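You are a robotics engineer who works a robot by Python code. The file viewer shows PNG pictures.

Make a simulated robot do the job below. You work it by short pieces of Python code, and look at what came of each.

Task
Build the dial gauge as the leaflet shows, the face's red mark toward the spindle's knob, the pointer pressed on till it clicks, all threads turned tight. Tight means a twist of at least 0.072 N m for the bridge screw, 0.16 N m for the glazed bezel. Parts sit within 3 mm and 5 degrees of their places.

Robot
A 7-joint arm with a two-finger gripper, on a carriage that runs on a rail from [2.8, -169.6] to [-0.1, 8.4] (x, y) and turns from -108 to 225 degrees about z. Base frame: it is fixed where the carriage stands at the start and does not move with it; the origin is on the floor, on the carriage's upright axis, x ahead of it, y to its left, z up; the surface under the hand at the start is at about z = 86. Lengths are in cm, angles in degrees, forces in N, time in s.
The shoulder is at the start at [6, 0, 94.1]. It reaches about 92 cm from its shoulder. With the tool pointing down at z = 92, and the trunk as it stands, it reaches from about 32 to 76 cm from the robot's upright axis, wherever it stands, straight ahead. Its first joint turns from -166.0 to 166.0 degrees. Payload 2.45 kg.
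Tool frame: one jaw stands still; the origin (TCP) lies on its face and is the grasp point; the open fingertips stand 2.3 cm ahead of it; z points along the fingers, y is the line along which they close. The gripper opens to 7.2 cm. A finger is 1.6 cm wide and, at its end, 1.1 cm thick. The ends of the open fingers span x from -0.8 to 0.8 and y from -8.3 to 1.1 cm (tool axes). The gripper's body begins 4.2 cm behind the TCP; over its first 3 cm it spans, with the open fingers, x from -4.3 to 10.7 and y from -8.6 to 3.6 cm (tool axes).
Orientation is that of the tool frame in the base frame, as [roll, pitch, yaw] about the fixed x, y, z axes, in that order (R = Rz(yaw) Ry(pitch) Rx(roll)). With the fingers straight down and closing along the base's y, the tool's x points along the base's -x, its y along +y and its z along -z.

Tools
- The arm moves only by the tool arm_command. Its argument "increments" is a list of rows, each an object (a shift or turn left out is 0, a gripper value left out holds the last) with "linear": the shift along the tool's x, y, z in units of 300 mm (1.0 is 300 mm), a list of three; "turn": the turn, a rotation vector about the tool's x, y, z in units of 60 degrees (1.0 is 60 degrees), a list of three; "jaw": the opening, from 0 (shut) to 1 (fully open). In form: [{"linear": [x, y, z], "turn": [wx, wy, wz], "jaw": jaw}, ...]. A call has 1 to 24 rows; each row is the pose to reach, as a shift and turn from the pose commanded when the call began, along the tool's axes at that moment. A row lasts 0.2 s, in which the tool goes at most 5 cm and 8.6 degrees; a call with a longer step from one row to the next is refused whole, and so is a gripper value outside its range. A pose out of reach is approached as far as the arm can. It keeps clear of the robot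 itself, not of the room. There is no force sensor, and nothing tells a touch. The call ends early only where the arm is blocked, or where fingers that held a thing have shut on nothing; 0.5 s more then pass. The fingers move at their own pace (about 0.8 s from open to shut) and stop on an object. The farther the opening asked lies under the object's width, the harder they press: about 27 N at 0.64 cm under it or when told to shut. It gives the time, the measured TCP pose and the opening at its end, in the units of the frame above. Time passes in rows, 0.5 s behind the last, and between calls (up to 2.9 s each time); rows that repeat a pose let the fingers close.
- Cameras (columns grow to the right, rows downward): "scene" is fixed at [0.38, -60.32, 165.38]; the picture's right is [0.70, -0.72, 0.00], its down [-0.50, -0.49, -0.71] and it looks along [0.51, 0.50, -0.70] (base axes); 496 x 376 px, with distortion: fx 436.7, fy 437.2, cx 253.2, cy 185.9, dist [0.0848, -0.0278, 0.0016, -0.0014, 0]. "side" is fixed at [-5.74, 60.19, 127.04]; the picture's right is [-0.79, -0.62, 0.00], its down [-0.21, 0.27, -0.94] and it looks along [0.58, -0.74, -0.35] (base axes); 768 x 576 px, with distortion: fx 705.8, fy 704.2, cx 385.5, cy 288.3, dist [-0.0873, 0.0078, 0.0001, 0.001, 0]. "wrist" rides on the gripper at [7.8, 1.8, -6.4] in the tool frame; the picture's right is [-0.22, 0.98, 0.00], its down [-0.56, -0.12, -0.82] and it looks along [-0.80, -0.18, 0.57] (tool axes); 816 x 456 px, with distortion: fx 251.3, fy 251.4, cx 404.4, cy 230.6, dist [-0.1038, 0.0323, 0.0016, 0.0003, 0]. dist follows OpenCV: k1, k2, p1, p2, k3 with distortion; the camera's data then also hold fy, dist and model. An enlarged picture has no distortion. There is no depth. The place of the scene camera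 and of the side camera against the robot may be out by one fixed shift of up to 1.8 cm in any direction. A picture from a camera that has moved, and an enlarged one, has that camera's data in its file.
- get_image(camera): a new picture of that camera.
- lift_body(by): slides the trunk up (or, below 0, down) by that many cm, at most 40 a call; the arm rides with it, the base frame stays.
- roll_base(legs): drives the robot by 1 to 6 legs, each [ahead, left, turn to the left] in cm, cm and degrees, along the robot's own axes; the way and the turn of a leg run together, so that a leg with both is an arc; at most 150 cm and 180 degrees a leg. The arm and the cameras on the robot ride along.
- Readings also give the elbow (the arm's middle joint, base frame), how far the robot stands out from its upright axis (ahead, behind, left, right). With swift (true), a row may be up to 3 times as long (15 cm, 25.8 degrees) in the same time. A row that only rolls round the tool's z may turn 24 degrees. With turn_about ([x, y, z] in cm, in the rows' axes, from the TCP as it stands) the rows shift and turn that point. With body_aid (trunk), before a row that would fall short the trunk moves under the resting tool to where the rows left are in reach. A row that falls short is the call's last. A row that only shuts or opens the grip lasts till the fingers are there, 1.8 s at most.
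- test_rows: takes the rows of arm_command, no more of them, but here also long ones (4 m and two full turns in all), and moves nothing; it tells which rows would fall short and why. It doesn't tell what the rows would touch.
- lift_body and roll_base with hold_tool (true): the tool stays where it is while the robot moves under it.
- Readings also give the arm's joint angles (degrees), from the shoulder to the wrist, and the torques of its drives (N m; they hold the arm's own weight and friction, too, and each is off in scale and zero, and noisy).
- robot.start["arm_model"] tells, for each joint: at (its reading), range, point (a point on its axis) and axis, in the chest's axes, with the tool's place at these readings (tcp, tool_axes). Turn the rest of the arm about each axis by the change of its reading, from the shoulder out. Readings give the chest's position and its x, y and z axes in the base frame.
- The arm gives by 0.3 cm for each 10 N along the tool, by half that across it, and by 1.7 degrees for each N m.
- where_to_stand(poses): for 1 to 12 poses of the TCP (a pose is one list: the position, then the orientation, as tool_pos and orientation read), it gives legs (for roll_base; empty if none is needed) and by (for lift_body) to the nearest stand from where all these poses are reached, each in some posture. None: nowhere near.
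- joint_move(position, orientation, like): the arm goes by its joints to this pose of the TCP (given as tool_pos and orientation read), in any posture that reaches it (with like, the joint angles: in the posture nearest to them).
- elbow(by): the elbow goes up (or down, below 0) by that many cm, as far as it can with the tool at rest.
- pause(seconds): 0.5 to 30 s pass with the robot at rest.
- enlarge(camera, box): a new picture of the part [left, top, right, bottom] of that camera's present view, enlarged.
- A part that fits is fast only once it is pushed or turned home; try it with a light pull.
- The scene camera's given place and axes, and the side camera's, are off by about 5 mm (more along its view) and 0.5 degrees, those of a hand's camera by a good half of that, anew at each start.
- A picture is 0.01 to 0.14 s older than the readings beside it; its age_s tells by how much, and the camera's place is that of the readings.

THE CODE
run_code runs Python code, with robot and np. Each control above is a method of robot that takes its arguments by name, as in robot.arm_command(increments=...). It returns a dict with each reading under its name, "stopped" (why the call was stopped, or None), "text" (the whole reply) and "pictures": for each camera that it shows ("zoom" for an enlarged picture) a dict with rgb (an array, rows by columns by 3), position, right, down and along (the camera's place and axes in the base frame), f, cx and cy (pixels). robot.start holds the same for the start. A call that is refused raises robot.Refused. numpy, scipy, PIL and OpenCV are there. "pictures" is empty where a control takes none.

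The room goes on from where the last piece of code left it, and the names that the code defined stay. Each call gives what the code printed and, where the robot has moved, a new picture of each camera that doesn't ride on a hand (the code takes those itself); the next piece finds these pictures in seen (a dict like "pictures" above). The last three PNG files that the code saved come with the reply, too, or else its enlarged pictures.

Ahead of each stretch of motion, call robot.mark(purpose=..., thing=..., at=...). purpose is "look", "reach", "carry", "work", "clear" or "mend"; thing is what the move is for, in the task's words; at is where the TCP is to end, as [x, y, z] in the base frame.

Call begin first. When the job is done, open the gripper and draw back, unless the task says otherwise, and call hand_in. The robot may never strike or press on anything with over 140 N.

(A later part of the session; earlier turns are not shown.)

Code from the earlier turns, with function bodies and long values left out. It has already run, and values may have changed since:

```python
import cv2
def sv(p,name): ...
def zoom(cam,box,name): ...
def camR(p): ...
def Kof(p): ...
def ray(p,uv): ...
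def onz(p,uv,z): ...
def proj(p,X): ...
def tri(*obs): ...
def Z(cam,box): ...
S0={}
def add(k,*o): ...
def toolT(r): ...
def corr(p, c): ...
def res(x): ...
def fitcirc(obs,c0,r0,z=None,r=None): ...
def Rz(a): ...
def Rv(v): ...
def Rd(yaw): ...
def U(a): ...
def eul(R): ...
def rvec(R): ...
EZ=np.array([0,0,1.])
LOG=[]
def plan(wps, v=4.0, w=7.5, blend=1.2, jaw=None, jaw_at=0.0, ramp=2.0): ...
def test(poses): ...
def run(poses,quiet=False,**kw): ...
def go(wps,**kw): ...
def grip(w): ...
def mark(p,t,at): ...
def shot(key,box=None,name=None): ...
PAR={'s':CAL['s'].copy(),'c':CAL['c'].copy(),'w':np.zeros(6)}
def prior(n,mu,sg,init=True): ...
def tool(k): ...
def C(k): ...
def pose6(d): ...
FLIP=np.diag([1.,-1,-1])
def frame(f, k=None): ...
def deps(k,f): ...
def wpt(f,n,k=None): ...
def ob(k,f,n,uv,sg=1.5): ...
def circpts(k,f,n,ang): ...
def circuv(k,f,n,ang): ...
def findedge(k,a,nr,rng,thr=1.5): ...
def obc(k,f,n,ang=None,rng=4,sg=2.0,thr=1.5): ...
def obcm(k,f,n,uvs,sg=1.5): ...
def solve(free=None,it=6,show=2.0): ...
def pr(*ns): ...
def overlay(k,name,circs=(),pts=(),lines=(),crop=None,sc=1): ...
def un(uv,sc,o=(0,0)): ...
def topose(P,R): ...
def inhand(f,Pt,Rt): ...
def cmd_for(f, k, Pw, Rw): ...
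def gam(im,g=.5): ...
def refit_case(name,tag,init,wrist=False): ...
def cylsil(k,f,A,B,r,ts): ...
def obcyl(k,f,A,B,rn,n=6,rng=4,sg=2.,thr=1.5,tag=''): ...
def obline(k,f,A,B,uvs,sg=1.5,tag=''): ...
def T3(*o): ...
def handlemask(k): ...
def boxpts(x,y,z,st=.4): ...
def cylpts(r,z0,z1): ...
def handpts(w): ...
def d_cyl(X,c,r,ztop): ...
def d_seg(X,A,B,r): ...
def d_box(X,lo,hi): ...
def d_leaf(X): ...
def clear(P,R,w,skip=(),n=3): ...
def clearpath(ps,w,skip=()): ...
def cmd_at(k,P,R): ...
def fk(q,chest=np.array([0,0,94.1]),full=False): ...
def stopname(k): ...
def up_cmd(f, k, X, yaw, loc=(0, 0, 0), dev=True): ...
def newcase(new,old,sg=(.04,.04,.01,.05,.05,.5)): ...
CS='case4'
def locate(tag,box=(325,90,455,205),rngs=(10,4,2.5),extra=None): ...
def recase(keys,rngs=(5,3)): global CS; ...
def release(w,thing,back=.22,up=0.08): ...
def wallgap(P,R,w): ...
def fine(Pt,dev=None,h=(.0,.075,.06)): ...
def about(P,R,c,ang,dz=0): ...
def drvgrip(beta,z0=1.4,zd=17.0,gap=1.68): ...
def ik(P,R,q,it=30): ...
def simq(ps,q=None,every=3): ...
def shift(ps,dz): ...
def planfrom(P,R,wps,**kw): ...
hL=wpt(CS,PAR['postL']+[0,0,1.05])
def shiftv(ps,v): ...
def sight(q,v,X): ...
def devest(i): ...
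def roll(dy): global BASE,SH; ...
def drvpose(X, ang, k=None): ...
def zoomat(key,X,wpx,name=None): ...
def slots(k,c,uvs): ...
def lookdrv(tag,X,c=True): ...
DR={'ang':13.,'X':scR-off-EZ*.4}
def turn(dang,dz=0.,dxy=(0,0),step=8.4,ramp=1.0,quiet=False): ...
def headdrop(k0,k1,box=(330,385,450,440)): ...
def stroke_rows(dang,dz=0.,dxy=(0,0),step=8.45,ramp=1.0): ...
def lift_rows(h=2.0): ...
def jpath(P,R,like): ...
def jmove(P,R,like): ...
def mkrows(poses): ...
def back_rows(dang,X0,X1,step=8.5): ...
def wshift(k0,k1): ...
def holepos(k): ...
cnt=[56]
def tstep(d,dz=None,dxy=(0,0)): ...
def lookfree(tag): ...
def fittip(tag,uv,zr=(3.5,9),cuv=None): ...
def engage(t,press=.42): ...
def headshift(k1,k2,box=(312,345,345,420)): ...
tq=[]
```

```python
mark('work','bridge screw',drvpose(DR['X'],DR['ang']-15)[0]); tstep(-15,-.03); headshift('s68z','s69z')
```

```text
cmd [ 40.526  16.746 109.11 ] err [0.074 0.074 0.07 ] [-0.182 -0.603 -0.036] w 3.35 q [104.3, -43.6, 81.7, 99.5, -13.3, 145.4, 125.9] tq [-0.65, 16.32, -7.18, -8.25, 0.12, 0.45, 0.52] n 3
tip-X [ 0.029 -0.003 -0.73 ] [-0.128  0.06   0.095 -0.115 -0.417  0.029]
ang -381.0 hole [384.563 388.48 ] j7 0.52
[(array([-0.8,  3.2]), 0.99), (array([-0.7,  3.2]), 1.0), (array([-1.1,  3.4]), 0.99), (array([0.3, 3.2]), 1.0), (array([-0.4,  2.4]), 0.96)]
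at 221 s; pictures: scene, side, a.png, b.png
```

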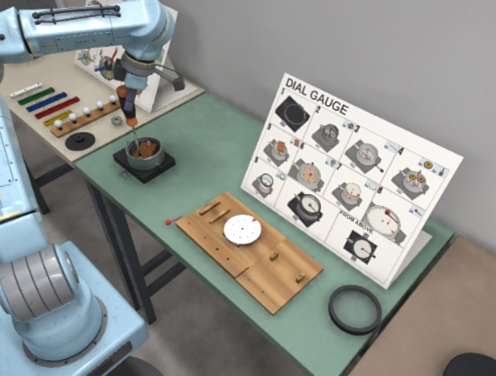

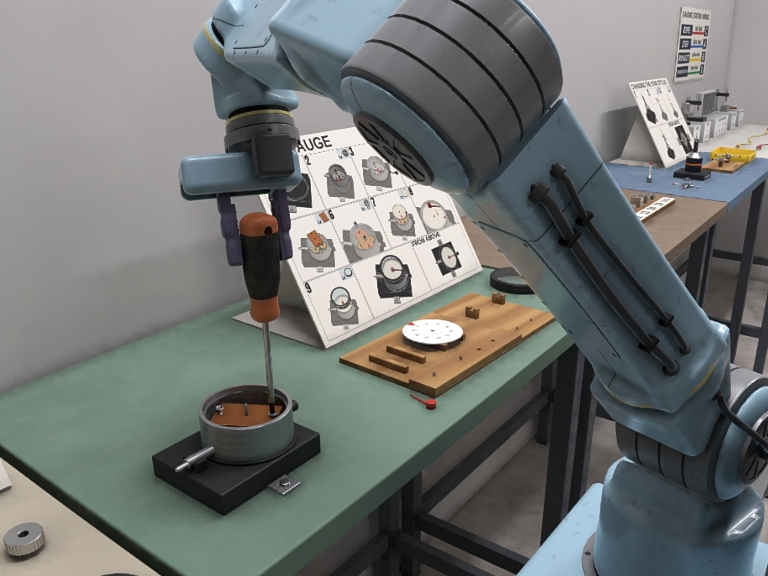

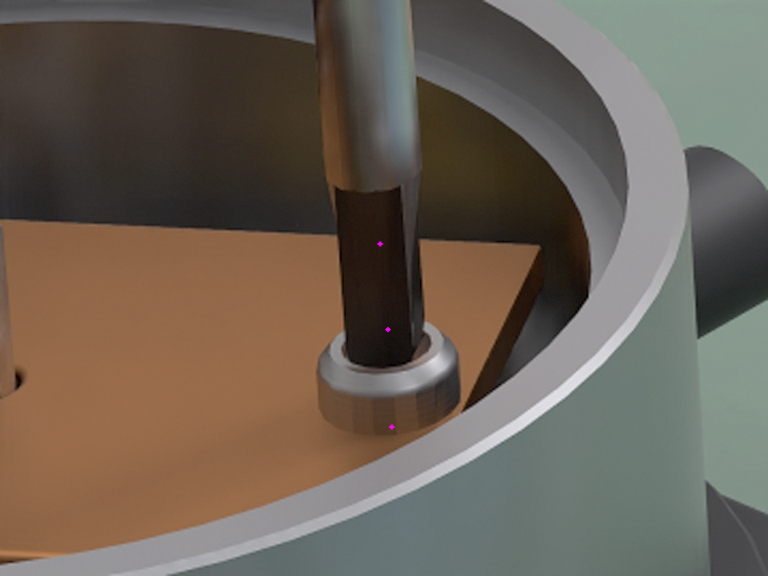

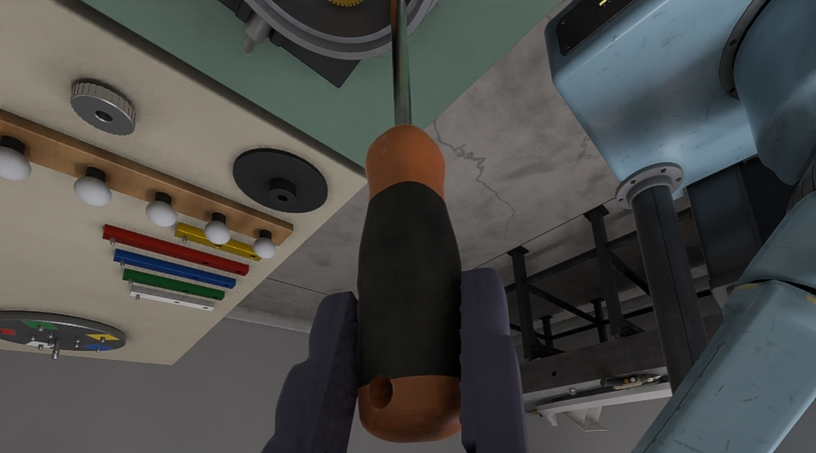

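```python
mark('clear','bridge screw',drvpose(DR['X']+EZ*2,DR['ang']+10)[0]); tstep(10,.04); headshift('s69z','s70z')
```

```text
cmd [ 40.823  16.717 109.15 ] err [ 0.177 -0.017  0.03 ] [-0.043 -0.532 -0.736] w 3.35 q [104.9, -41.8, 85.5, 97.4, -15.0, 142.7, 121.8] tq [-1.37, 17.15, -5.81, -8.61, -0.21, -0.07, 0.23] n 3
tip-X [ 0.089 -0.016 -0.73 ] [-0.077  0.027  0.055 -0.053 -0.404 -0.403]
ang -371.0 hole [384.028 388.724] j7 0.23
[(array([-0.1, -0.2]), 1.0), (array([-0. , -0.3]), 1.0), (array([ 0.2, -0.3]), 1.0), (array([-0.1,  0.1]), 1.0), (array([-0.1,  0.1]), 1.0)]
at 221 s; pictures: scene, side, a.png, b.png
```

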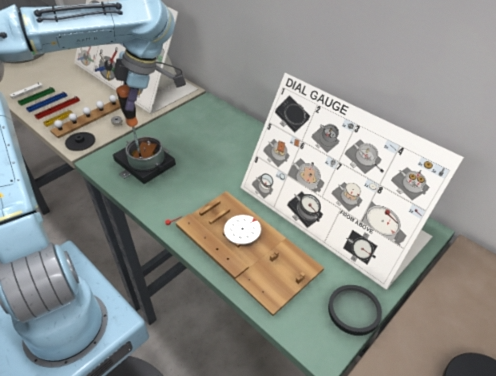

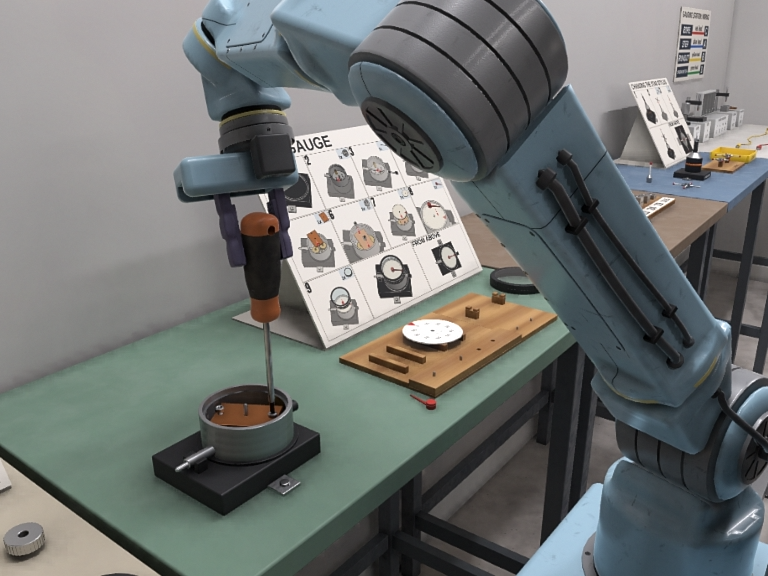

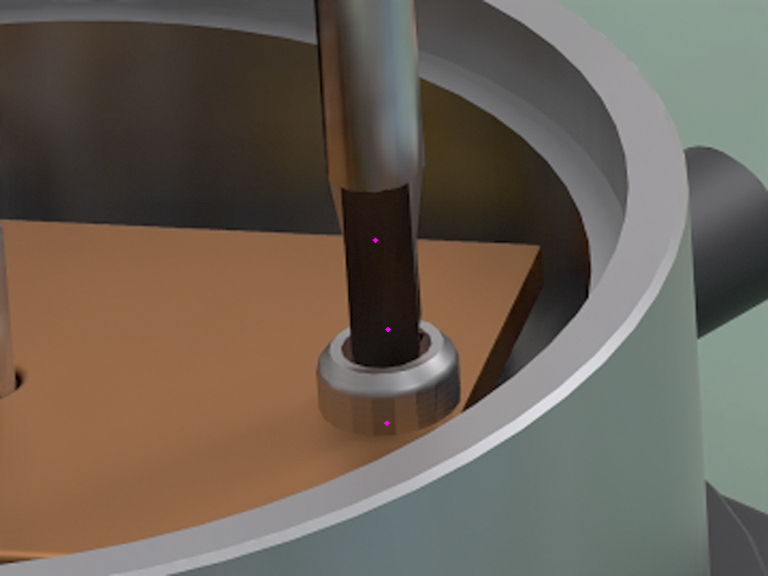

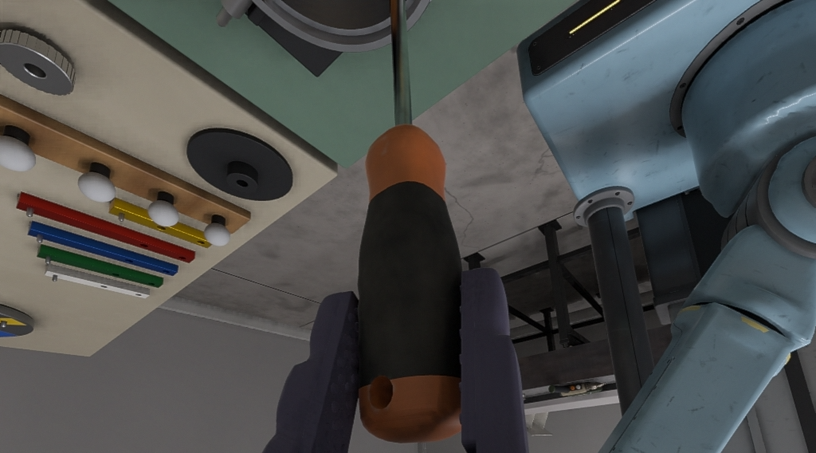

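```python
zoomat('s71z',hL+EZ*.0,24,'a.png'); zoomat('c71z',hL,16,'b.png')
zoomat('s71',wpt(CS,(0,0,3)),130); zoomat('c71',wpt(CS,(0,0,3)),62)
print(PAR[CS]); old=CS; Pc,Rc=frame(CS); locL=Rc.T@(hL-Pc)
recase(['s71','c71']); print(PAR[CS]); print(wpt(CS,locL))
overlay('s71','c.png',[(CS,'rimo'),(CS,'rimi')],[('W',hL),(CS,'shaft')])
print([k for k in PAR if not k.startswith('T')])
```

```text
[43.093 19.943 88.428 -0.09  -0.039 91.562]
[43.043 19.97  88.432 -0.082 -0.033 91.556]
[45.285 21.457 91.786]
['s', 'c', 'w', 'stem', 'postR', 'postL', 'ctrpin', 'pinfar', 'pinnear', 'holein', 'case0', 'rimo', 'rimi', 'stepo', 'stepi', 'cbot', 'cfloor', 'nestA', 'nestB', 'nestC', 'nestD', 'nestCb', 'screw1', 'screw2', 'gear1', 'facec', 'ptr', 'ptrtip', 'hole', 'brC', 'brE', 'gear2', 'pinion', 'sptip', 'trayc', 'trayd', 'drvtip', 'brF', 'br1', 'br2', 'br3', 'br4', 'red', 'fixA', 'fixB', 'opA', 'opB', 'm16A', 'nest', 'nro', 'nri', 'nrob', 'nrib', 'nA', 'nB', 'nC', 'nD', 'fk1', 'fk2', 'bolt', 'Hcase', 'case1', 'boss', 'case2', 'sp0', 'sptp', 'knend', 'rsp', 'rkn', 'kn0', 'case3', 'drv0', 'dtip', 'dhole', 'rdr', 'dr1', 'dr2', 'Hsp', 'g1', 'g2', 'ghub', 'ghole', 'groot', 'gbot', 'g1b', 'o0', 'gb0', 'scrtop2', 'm14A', 'Hg1', 'case4', 'gtip', 'Hg2', 'case5', 'rgp', 'pn0', 'pntop', 'pnbot', 'rpn', 'Hpn', 'case6', 'bg0', 'bE', 'bF', 'b1', 'b2', 'b3', 'b4', 'b3b', 'b2b', 'case7', 'Hbg', 'shaft', 'sc2', 'sc1', 'stop', 'shb', 'stip', 'rsh', 'rss', 'case8', 'bg1', 'Hs2', 'sthr', 'Hs1', 'case9', 'bg2', 'drv1', 'Hdr', 'dl61', 'case10']
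at 221 s; pictures: a.png, b.png, c.png
```

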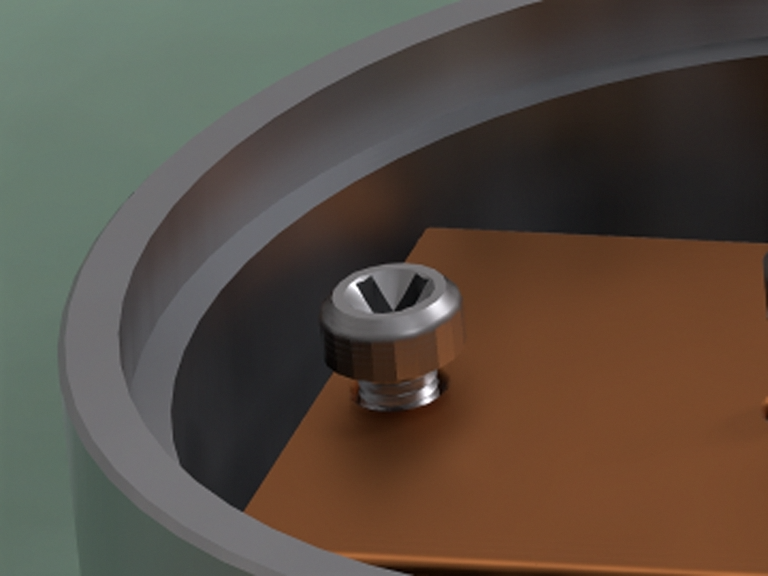

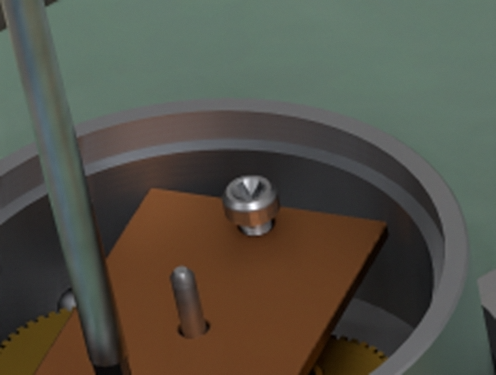

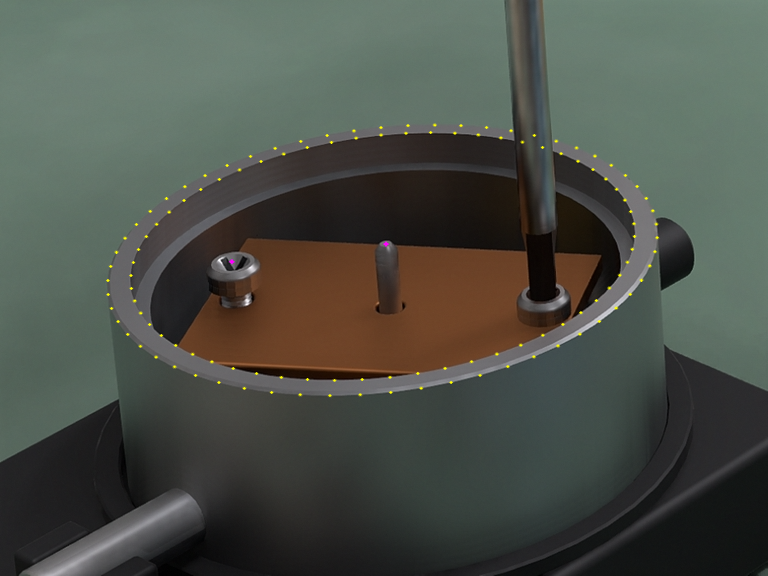

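```python
hL=T3(('s71z',(390,289)),('c71z',(250,189.5))) if T3.__code__.co_flags&4 else None
print(hL)
```

```text
(array([45.349, 21.38 , 91.744]), array([0.001, 0.001]))
at 221 s; pictures: none, as the robot has not moved
```

```python
hL=hL[0]; print(slots('s71z',hL,[(365,277),(422,276)]))
dr0=dict(DR); 
X0=DR['X']+EZ*2.2
ps=lift_rows(2.2); DR['ang']+=1
ps+=back_rows(370-0,X0,hL+EZ*.6)
DR.update(dr0)
print(len(ps),test(ps))
q=simq(ps,every=8)
st=[drvpose(hL-EZ*.6,a)+(None,) for a in np.arange(0,-430,-8.)]
simq(st,q,every=6)
print(test(ps[::3]+st[:42:3]))
```

```text
(array([84.976, 89.713]), array([0.285, 0.26 ]))
49 would fall short: row 16, 17 (row 16: joint 3, 7 at its end (1 is at the shoulder); short by 0.4 cm and 7.0 degrees; another posture of the arm reaches the last pose; with body_aid the robot looks for a place from which the rows are in reach)
0 [ 40.9  16.7 109.5] [105. -41.  87.  97. -16. 143. 121.]
8 [ 42.5  17.5 111.4] [108. -33. 104.  87. -28. 136. 106.]
16 [ 44.4  20.1 111.4] [104. -26. 119.  87. -34. 108.  77.]
24 [ 44.2  22.2 111.4] [ 98. -10. 130. 100. -35.  73.  46.]
32 [ 43.7  22.1 111.4] [108.  -2. 135. 107.  -7.  57. -33.]
40 [ 44.   20.3 111.4] [ 127.  -12.  138.   97.    3.   94. -133.]
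48 [ 45.7  19.7 110.8] [ 142.  -22.  156.   82.  -25.  124. -200.]
0 [ 45.7  19.7 109.6] [ 141.  -22.  155.   84.  -23.  121. -199.]
6 [ 44.3  20.  109.6] [ 131.  -15.  141.   96.    1.  100. -149.]
12 [ 43.6  21.3 109.6] [113.  -6. 131. 107.   9.  69. -87.]
18 [ 44.1  22.6 109.6] [ 99.  -4. 128. 109. -12.  53. -12.]
24 [ 45.4  23.1 109.6] [ 92. -15. 119. 101. -24.  66.  36.]
30 [ 46.7  22.5 109.6] [ 98. -31. 111.  89. -23.  93.  58.]
36 [ 47.   21.1 109.6] [108. -41. 105.  79. -25. 123.  74.]
42 [ 46.3  20.  109.6] [114. -45.  98.  80. -27. 148.  93.]
48 [ 44.9  19.7 109.6] [112. -50.  83.  90. -23. 166. 113.]
53 [ 44.   20.4 109.6] [108. -57.  69. 100. -23. 181. 130.]
would fall short: row 9, 10 (row 9: joint 3, 7 at its end (1 is at the shoulder); short by 0.9 cm and 26.0 degrees; another posture of the arm reaches the last pose; with body_aid the robot looks for a place from which the rows are in reach)
at 221 s; pictures: scene, side
```

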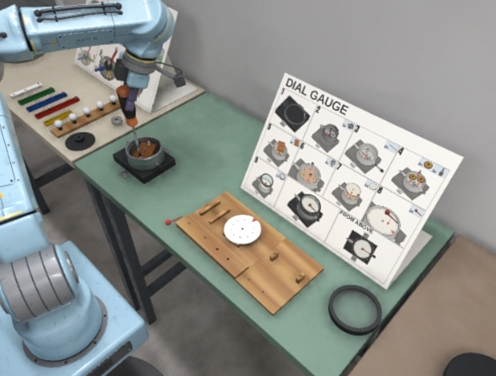

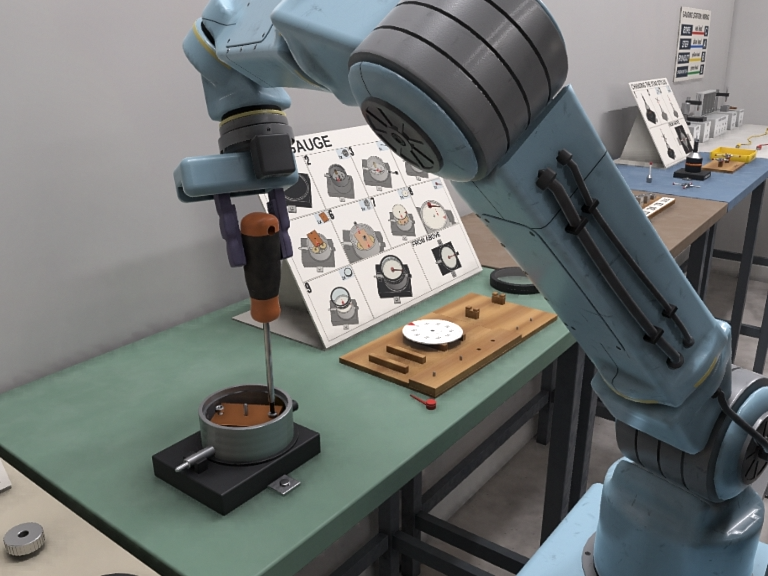

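```python
for i,(P,R,r) in enumerate(LOG[-32:]): print(r['clock'],np.round(P,1),np.round(eul(R)),r['joint angles'])
```

```text
129.3 [47.7  2.9 88.3] [-180.  -63.    2.] [-13.4, 31.2, 26.8, 143.0, -160.1, 76.9, -39.7]
130.1 [47.7  2.9 88.3] [-180.  -63.    2.] [-13.1, 31.0, 27.1, 143.0, -159.9, 76.3, -39.3]
134.2 [ 40.8   0.7 113.7] [180.  23. -32.] [21.4, 12.2, 47.6, 93.3, -25.2, 110.1, -158.0]
135.9 [ 40.5  16.4 113.7] [180.  23. -32.] [21.4, 12.2, 47.6, 93.3, -25.2, 110.0, -158.0]
137.8 [ 41.5  16.9 111.4] [-180.   23.    1.] [29.2, 33.7, 82.1, 90.2, -57.9, 123.2, -168.7]
139.5 [ 41.5  16.9 109.8] [-180.   23.    3.] [29.4, 37.3, 85.4, 92.2, -60.5, 122.1, -166.2]
143.2 [ 39.1  18.7 109.7] [-180.   23. -117.] [89.3, 9.7, 120.4, 116.0, -9.8, 56.8, -51.5]
147.9 [ 42.5  18.7 109.6] [-180.   23.   78.] [98.0, -27.7, 110.1, 92.2, -29.2, 106.7, 79.3]
151.1 [ 41.5  16.9 111.7] [-180.   23.    4.] [106.3, -34.8, 96.9, 89.4, -25.3, 139.7, 110.9]
156.4 [ 39.7  19.8 111.7] [-180.   23. -159.] [76.0, 12.0, 119.9, 113.6, -40.9, 61.1, 16.9]
160.8 [ 41.5  16.9 110.6] [-180.   23.    3.] [28.5, 48.0, 98.3, 90.7, -74.7, 132.6, -160.2]
162.0 [ 41.4  16.8 109.7] [-180.   23.    3.] [28.8, 49.5, 99.2, 92.4, -74.9, 131.1, -158.0]
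167.2 [ 40.6  20.1 109.7] [-180.   23.  166.] [76.9, -0.2, 115.8, 111.4, -40.9, 65.6, 46.0]
172.2 [ 41.5  16.9 111.2] [-180.   23.    4.] [105.9, -37.4, 93.6, 90.1, -25.2, 141.6, 106.6]
177.5 [ 39.6  19.7 111.2] [-180.   23. -159.] [74.3, 13.0, 119.0, 114.4, -42.8, 60.9, 18.8]
182.0 [ 41.4  16.8 110.5] [-180.   23.    3.] [28.8, 48.4, 98.9, 91.5, -75.2, 132.5, -159.8]
187.3 [ 39.4  19.5 109.6] [-180.   23. -147.] [67.7, 18.5, 114.6, 117.1, -44.3, 58.1, 10.8]
189.7 [ 41.3  20.1 109.6] [-180.   23.  143.] [79.9, -9.9, 112.1, 106.6, -35.6, 73.1, 56.4]
191.8 [ 42.5  18.7 109.6] [-180.   23.   78.] [95.9, -30.6, 104.9, 92.6, -26.3, 106.3, 76.6]
193.2 [ 42.4  17.8 109.5] [-180.   23.   48.] [101.6, -35.6, 100.7, 90.0, -24.9, 121.8, 87.0]
194.9 [ 41.5  16.9 109.5] [-180.   23.    6.] [105.8, -39.7, 92.7, 92.0, -21.9, 138.9, 105.0]
196.5 [ 40.1  16.9 109.5] [-180.   23.  -42.] [103.6, -44.7, 77.9, 101.7, -11.3, 147.8, 132.5]
201.9 [ 41.8  19.8 111.1] [-180.   23.  122.] [92.0, -12.8, 121.8, 99.9, -38.6, 86.5, 67.2]
207.2 [ 40.1  16.8 110.4] [-180.   23.  -41.] [40.5, 47.8, 105.4, 100.5, -56.7, 104.5, -104.2]
208.3 [ 40.3  16.8 109.5] [-180.   23.  -41.] [40.4, 48.4, 104.7, 101.2, -56.8, 103.4, -103.8]
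211.1 [ 39.2  18.8 109.5] [-180.   23. -121.] [63.6, 25.9, 111.6, 116.7, -40.4, 59.7, -18.3]
213.3 [ 40.7  20.1 109.4] [-180.   23.  164.] [81.1, -1.1, 119.2, 111.5, -40.0, 65.2, 47.1]
215.5 [ 42.4  19.1 109.3] [-180.   23.   94.] [94.7, -24.0, 112.5, 95.6, -30.1, 96.8, 75.3]
217.7 [ 42.1  17.3 109.2] [-180.   23.   29.] [105.2, -35.0, 102.0, 90.3, -24.4, 127.6, 99.0]
219.6 [ 41.   16.7 109.1] [-180.   23.  -16.] [105.2, -40.4, 88.0, 96.4, -16.0, 140.8, 119.8]
220.6 [ 40.5  16.7 109.1] [-180.   23.  -31.] [104.3, -43.6, 81.7, 99.5, -13.3, 145.4, 125.9]
221.4 [ 40.8  16.7 109.2] [-180.   23.  -21.] [104.9, -41.8, 85.5, 97.4, -15.0, 142.7, 121.8]
at 221 s; pictures: none, as the robot has not moved
```

```python
def back_rows2(dang,X0,X1,u0=.55,u1=.9,step=8.5):
    T=abs(dang)/step; n=int(np.ceil(T+1.2)); W=n-T; ps=[]
    for i in range(1,n+1):
        s=np.clip(i-np.linspace(0,W,21),0,T).mean()/T if i<n else 1.
        u=np.clip((s-u0)/(u1-u0),0,1); u=u*u*(3-2*u); zf=np.clip((s-.85)/.15,0,1); X=X0+(X1-X0)*[u,u,zf]
        ps.append(drvpose(X,DR['ang']+dang*s)+(None,))
    DR['ang']+=dang; return ps
for u0 in (.45,.55,.65):
    DR.update(dr0); X0=DR['X']+EZ*2.2
    ps=lift_rows(2.2); DR['ang']+=1
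    ps+=back_rows2(375,X0,hL+EZ*.6,u0,.92); DR.update(dr0)
    print(u0,test(ps))
    st=[drvpose(hL-EZ*.6,a)+(None,) for a in np.arange(-25,-340,-30.)]
    print('   ',robot.test_rows(increments=mkrows(ps[::-1][::4][::-1]+st))['text'])
```

```text
0.45 every row is in reach
    every row is in reach
0.55 every row is in reach
    every row is in reach
0.65 every row is in reach
    every row is in reach
at 221 s; pictures: scene, side
```

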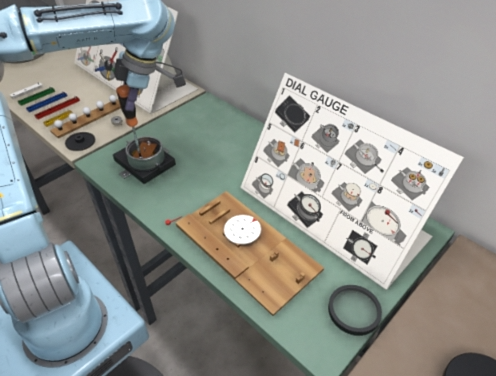

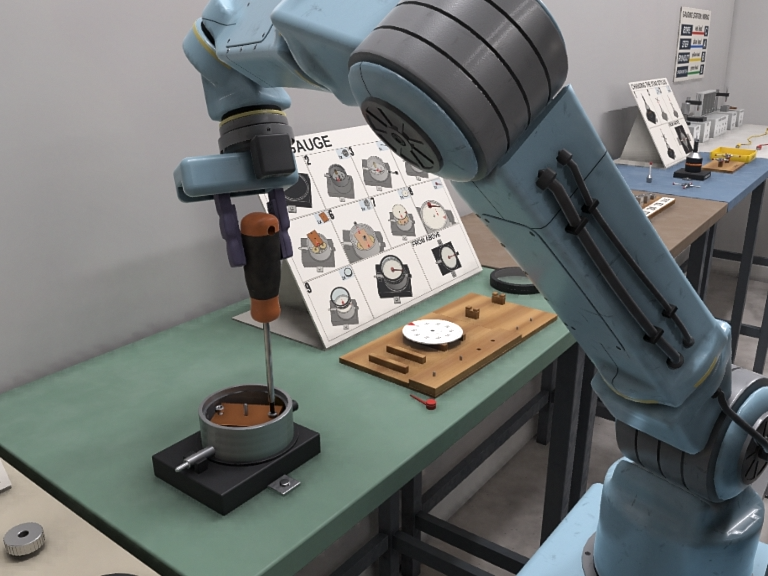

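```python
DR.update(dr0); X0=DR['X']+EZ*2.2
mark('reach','bridge screw',drvpose(hL+EZ*.3,-10)[0])
ps=lift_rows(2.2); DR['ang']+=1
ps[2]=ps[2][:2]+(0.,)
ps+=back_rows2(158,X0,X0); print(len(ps)); DR['X']=X0.copy()
run(ps)
shot('w72',[300,0,440,290],'b.png'); print(holepos('w72'),DR)
tipm=wpt('Hdr','dtip'); zoomat('s72z',tipm+EZ*1.,44,'a.png')
```

```text
24
cmd [ 41.478  20.011 111.35 ] err [ 0.132  0.079 -0.07 ] [ 0.038 -0.556 -0.397] w 3.34 q [88.7, -8.2, 122.4, 103.2, -40.1, 79.4, 59.9] tq [-1.58, 8.99, 0.59, -13.33, -0.44, -0.29, 0.19] n 24
[382.215 387.436] {'ang': -212.0, 'X': array([40.845, 18.425, 92.921])}
at 226 s; pictures: scene, side, b.png, a.png
```

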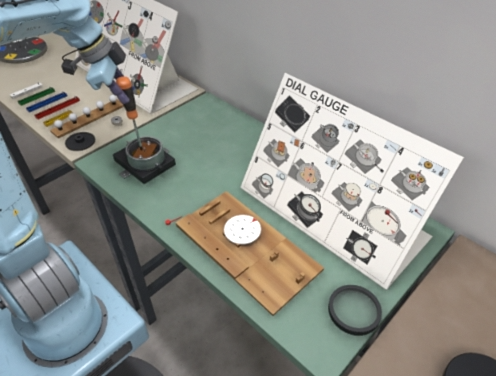

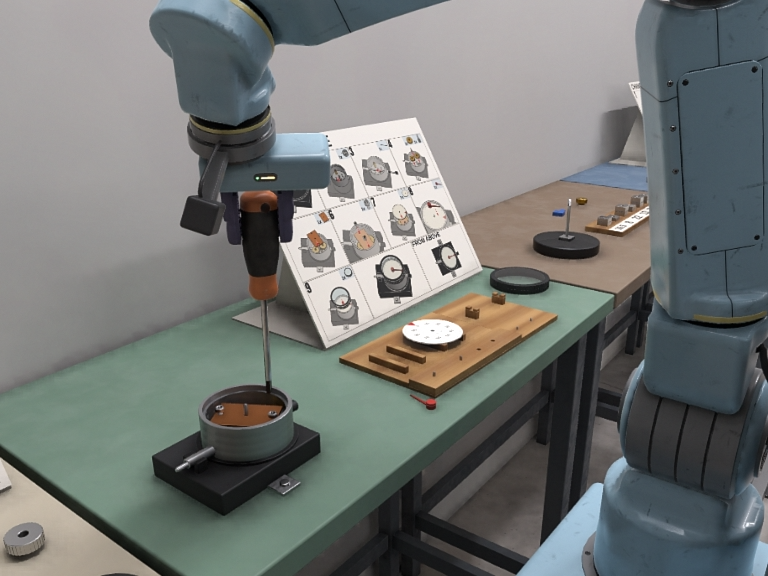

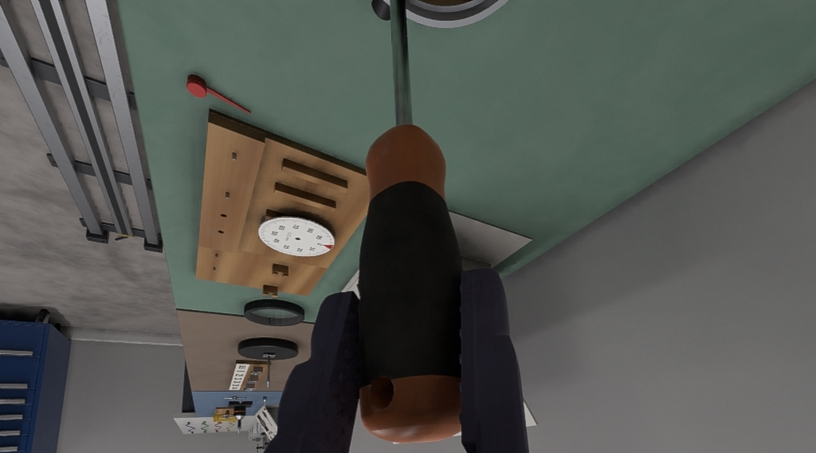

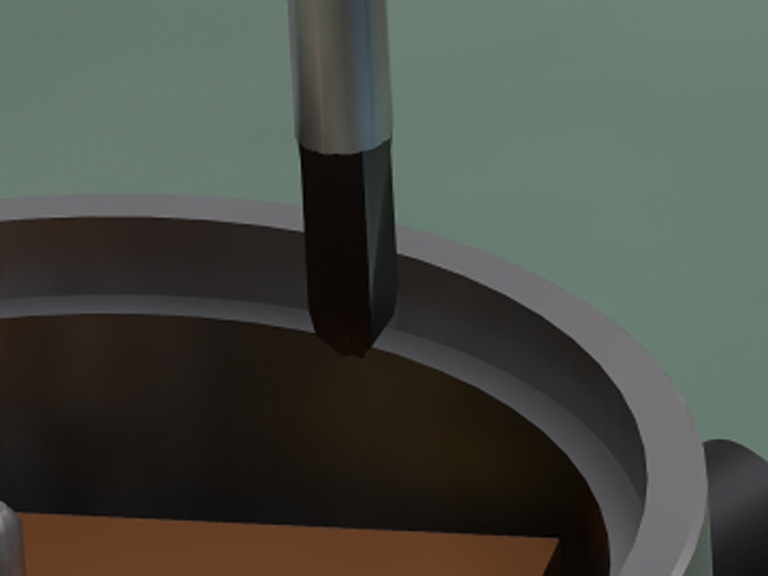

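```python
zoomat('s72',tipm+EZ*4,150); zoomat('c72z',tipm+EZ*.8,32,'b.png'); zoomat('c72h',wpt('Hdr',(0,0,7)),80)
Ph,Rh=pose6(PAR['Hdr']); print(PAR['Hdr'],PAR['dtip']); HDR0=PAR['Hdr'].copy()
PAR['Hdr'][:3]=Ph+FLIP@Rh[:,2]*.4
t=fittip('72',(354,355)); print(t,wpt('Hdr','dtip'),wpt('Hdr','dtip','s72'))
```

```text
[  6.79   -1.595  17.144  -0.035 -23.412   9.635] [-0.  0. -0.]
dl72 [ 40.861  18.705  93.539   0.135  -1.036 147.771] +- [0.028 0.028 0.03  0.259 0.252 0.01 ]
[40.861 18.705 93.539] [40.845 18.425 93.321] [40.869 18.483 93.214]
at 226 s; pictures: b.png, c.png
```

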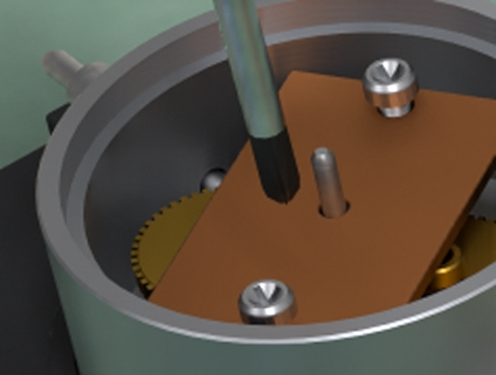

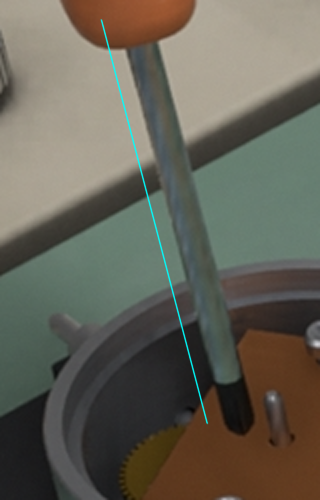

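```python
t,e=T3(('s72z',(354,355)),('c72z',(285,203))); print(t,e,wpt('Hdr','dtip','s72'))
n='dl72'; p=topose(*frame('Hdr','s72')); p[:3]=t; prior(n,p,[.5,.5,.5,1.5,1.5,.01]); PAR[n]=p.copy()
ob('c72z',n,'dtip',(285,203),2)
for rng in(8,6,4,3):
    obcyl('s72',n,(0,0,2),(0,0,8.5),'rdr',10,rng); obcyl('c72h',n,(0,0,2),(0,0,9),'rdr',12,rng*.8,1.); solve([n],show=3)
pr(n); overlay('c72h','c.png',[(n,'dr1')],lines=[(n,(0,0,0),(0,0,10))],sc=2); overlay('s72','a.png',[(n,'dr1')],lines=[(n,(0,0,0),(0,0,10))])
print(inhand(n,*tool('s72')),PAR['Hdr'],PAR[stopname('s72')])
```

```text
[41.35  18.264 93.183] [0.014 0.014] [40.869 18.483 93.214]
dl72 [ 41.347  18.272  93.192   0.047  -1.136 147.771] +- [0.017 0.018 0.022 0.193 0.165 0.01 ]
[  6.185  -1.434  16.997  -0.57  -22.889   9.527] [  6.631  -1.596  16.777  -0.035 -23.412   9.635] [-0.095  0.054 -0.103  0.008 -0.4   -0.229]
at 226 s; pictures: c.png, a.png
```

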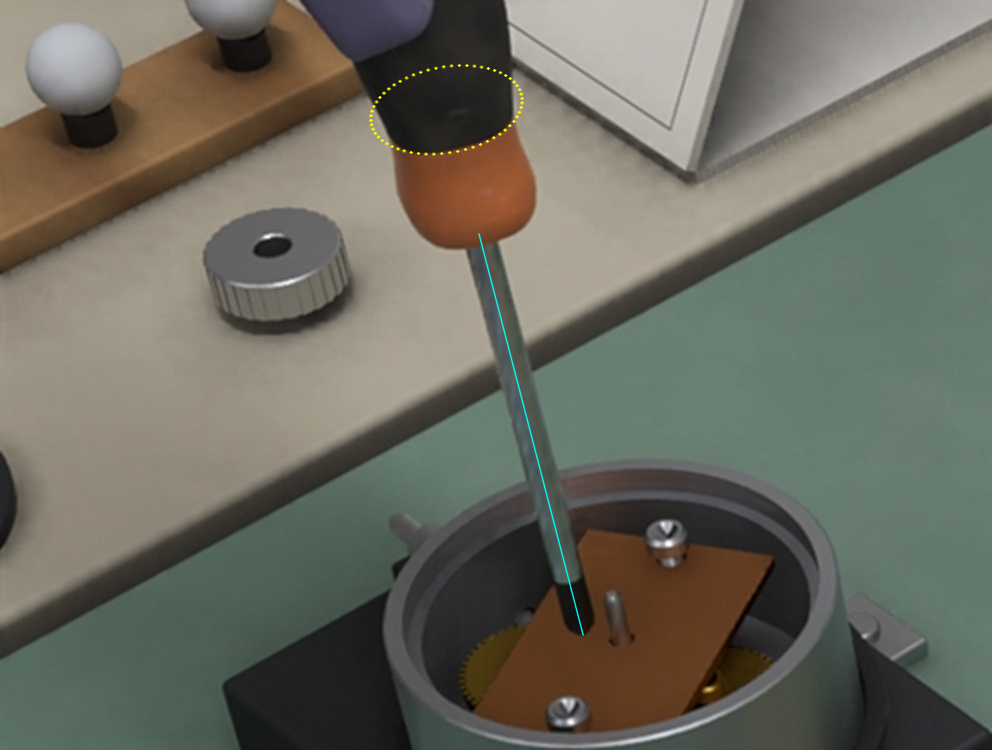

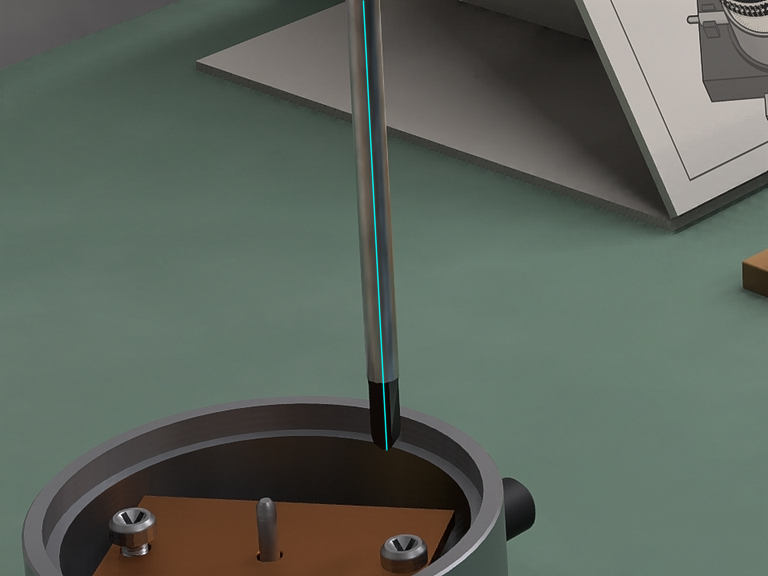

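```python
PAR['Hdr']=inhand('dl72',*tool('s72')); H72=PAR['Hdr'].copy()
X0=wpt('Hdr','dtip'); head=hL.copy(); X1=hL+EZ*.6
ps=back_rows2(196,X0,X1,.2,.85,step=8.55); DR['X']=X1.copy(); print(len(ps),test(ps))
ps=[drvpose(X0+(X1-X0)*[u,u,zf],-212+196*s)+(None,) for s in np.r_[np.cumsum(np.r_[5.5,np.full(22,8.45),4.6])/196] for u in [(lambda u:u*u*(3-2*u))(np.clip((s-.2)/.65,0,1))] for zf in [np.clip((s-.75)/.25,0,1)]]
mark('reach','bridge screw',ps[-1][0]); run(ps); lookfree('73'); cnt[0]=73
```

```text
25 every row is in reach
cmd [ 45.476  19.534 110.393] err [ 0.194 -0.024  0.277] [ 0.123 -0.379 -0.51 ] w 3.34 q [27.6, 46.6, 92.4, 85.8, -62.7, 116.1, -130.0] tq [-1.97, -21.14, 12.75, -9.73, 0.28, 0.17, 0.18] n 24
tip-X [0.05  0.012 0.807] [-0.038 -0.029  0.203  0.127 -0.245 -0.323]
at 232 s; pictures: scene, side, a.png, b.png, c.png
```

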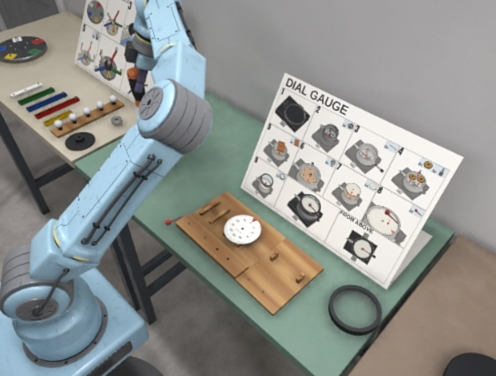

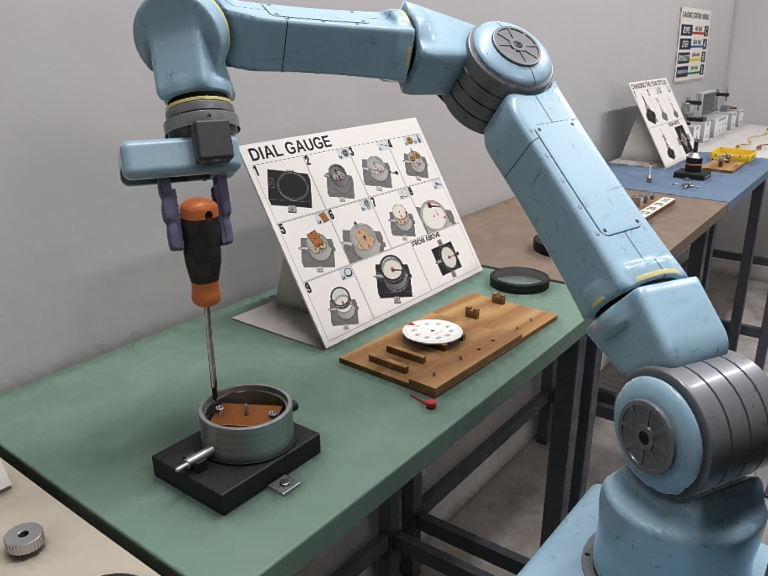

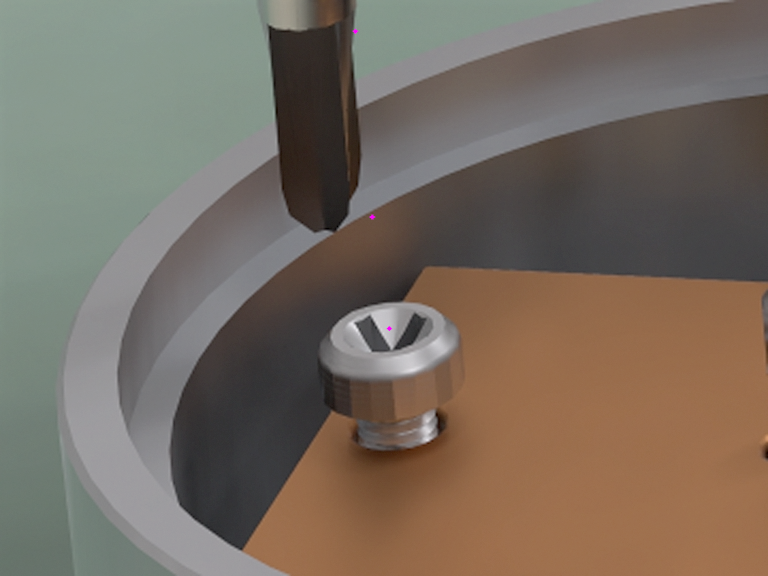

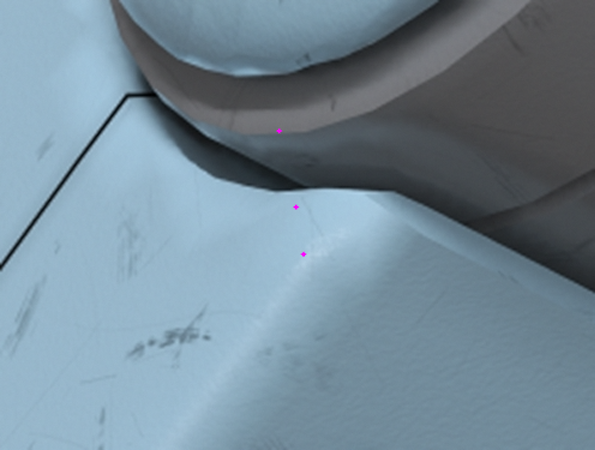

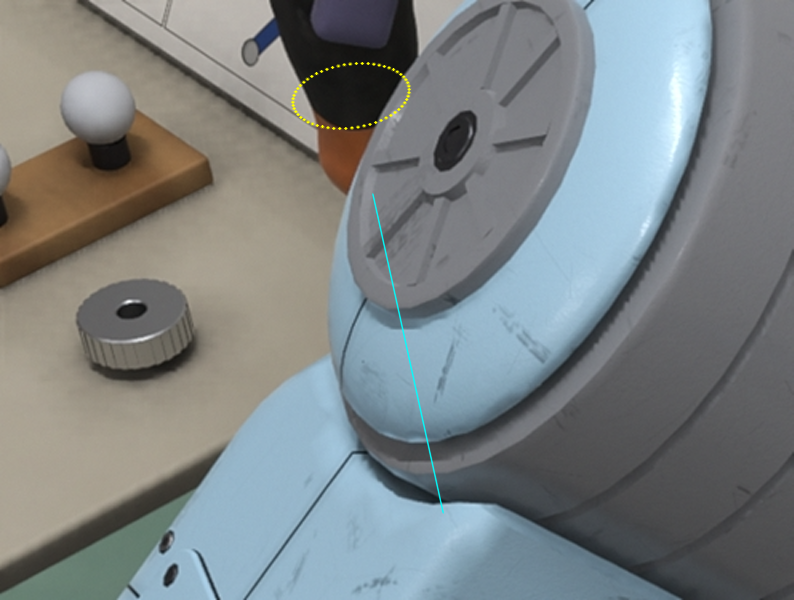

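```python
shot('w73z',[290,0,470,110]); 
n='dl73'; p=topose(*frame('Hdr','s73')); t0=onz(C('s73z'),(324,230),hL[2]+.75); print(t0-hL); p[:3]=t0.ravel(); prior(n,p,[.5,.5,.12,1.5,1.5,.01]); PAR[n]=p.copy()
overlay('w73z','a.png',[(CS,'rimo'),(CS,'rimi'),(n,'dr1')],[('W',hL)],lines=[(n,(0,0,0),(0,0,10))],sc=1.3)
overlay('w73','b.png',[(CS,'rimo'),(CS,'rimi'),(n,'dr1'),(n,'dr2')],[('W',hL)],lines=[(n,(0,0,0),(0,0,10))],sc=1.3)
```

```text
[0.241 0.252 0.75 ]
at 232 s; pictures: a.png, b.png
```

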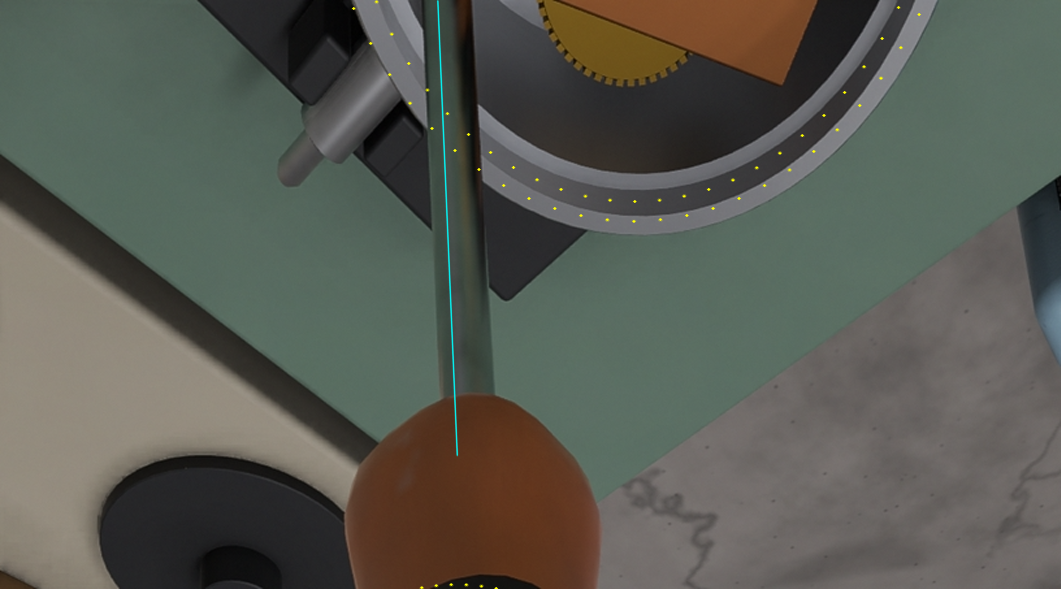

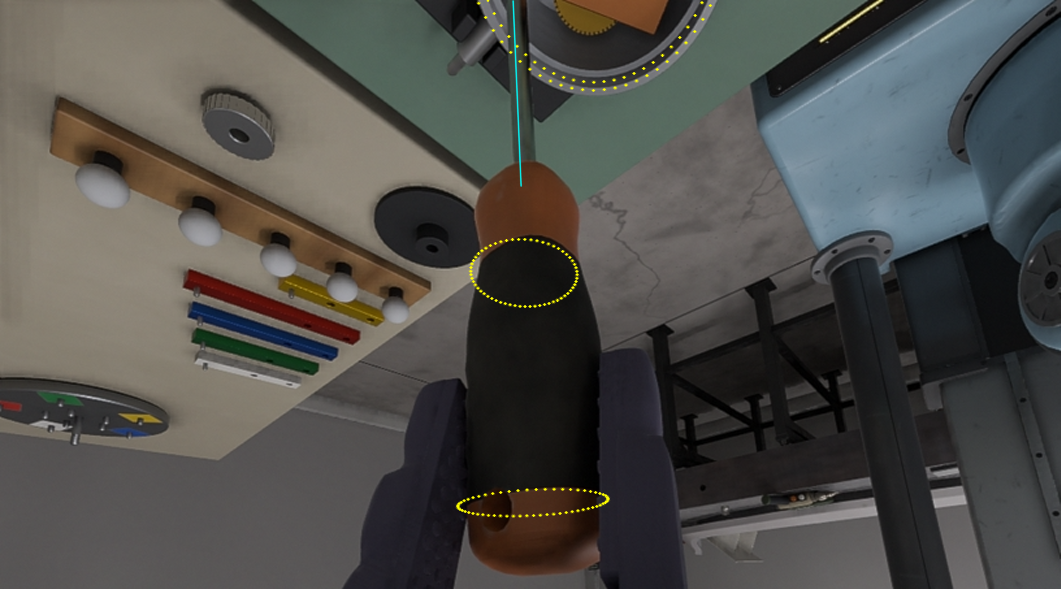

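```python
prior('Hd2',H72.copy(),[.6,.4,.4,1.5,1.5,.01])
for k in('s72','s73'):
    n=stopname(k); prior(n,PAR[n].copy(),[.2,.2,.12,.35,.35,.3])
ob('s72z','Hd2','dtip',(354,355),3); ob('c72z','Hd2','dtip',(285,203),2); ob('s73z','Hd2','dtip',(324,230),3)
fr=['Hd2',stopname('s72'),stopname('s73')]
obcm('w73z',CS,'rimo',np.array([(636,234),(490,182),(937,2),(800,171)])/1.3,2)
solve(fr)
for rng in(8,5,3,3):
    for k in('s72','s73','c72h','w73z','w72'): obcyl(k,'Hd2',(0,0,2 if k[0]!='w' else 4),(0,0,8.5),'rdr',10,rng*(.7 if k in('c72h','w72') else 1))
    for k in('w73z','w72'):
        for c in('rimo','rimi'): obc(k,CS,c,np.arange(0,360,5.),rng=rng*(.6 if k=='w72' else 1))
    solve(fr,show=3)
for n in fr: pr(n)
print(wpt('Hd2','dtip','s73')-hL, wpt('Hd2','dtip','s73')-wpt('Hd2','dtip'))
overlay('w73z','a.png',[(CS,'rimo'),(CS,'rimi')],[('W',hL)],lines=[('Hd2',(0,0,0),(0,0,10))],sc=1.3)
overlay('w72','b.png',[(CS,'rimo'),(CS,'rimi')],[('W',hL)],lines=[('Hd2',(0,0,0),(0,0,10))],sc=3,crop=(300,0,600,200))
overlay('c73h','c.png',[('Hd2','dr1')],lines=[('Hd2',(0,0,0),(0,0,10))],sc=2)
```

```text
Hd2 [  6.128  -1.667  17.021  -0.32  -22.839   9.527] +- [0.035 0.018 0.074 0.171 0.375 0.01 ]
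T98 [-0.016  0.198 -0.099  0.214 -0.502 -0.209] +- [0.065 0.096 0.066 0.26  0.208 0.299]
T99 [ 0.102 -0.057  0.115  0.113 -0.4   -0.326] +- [0.092 0.08  0.059 0.198 0.233 0.295]
[0.285 0.215 0.721] [ 0.24  -0.021  0.119]
at 232 s; pictures: a.png, b.png, c.png
```

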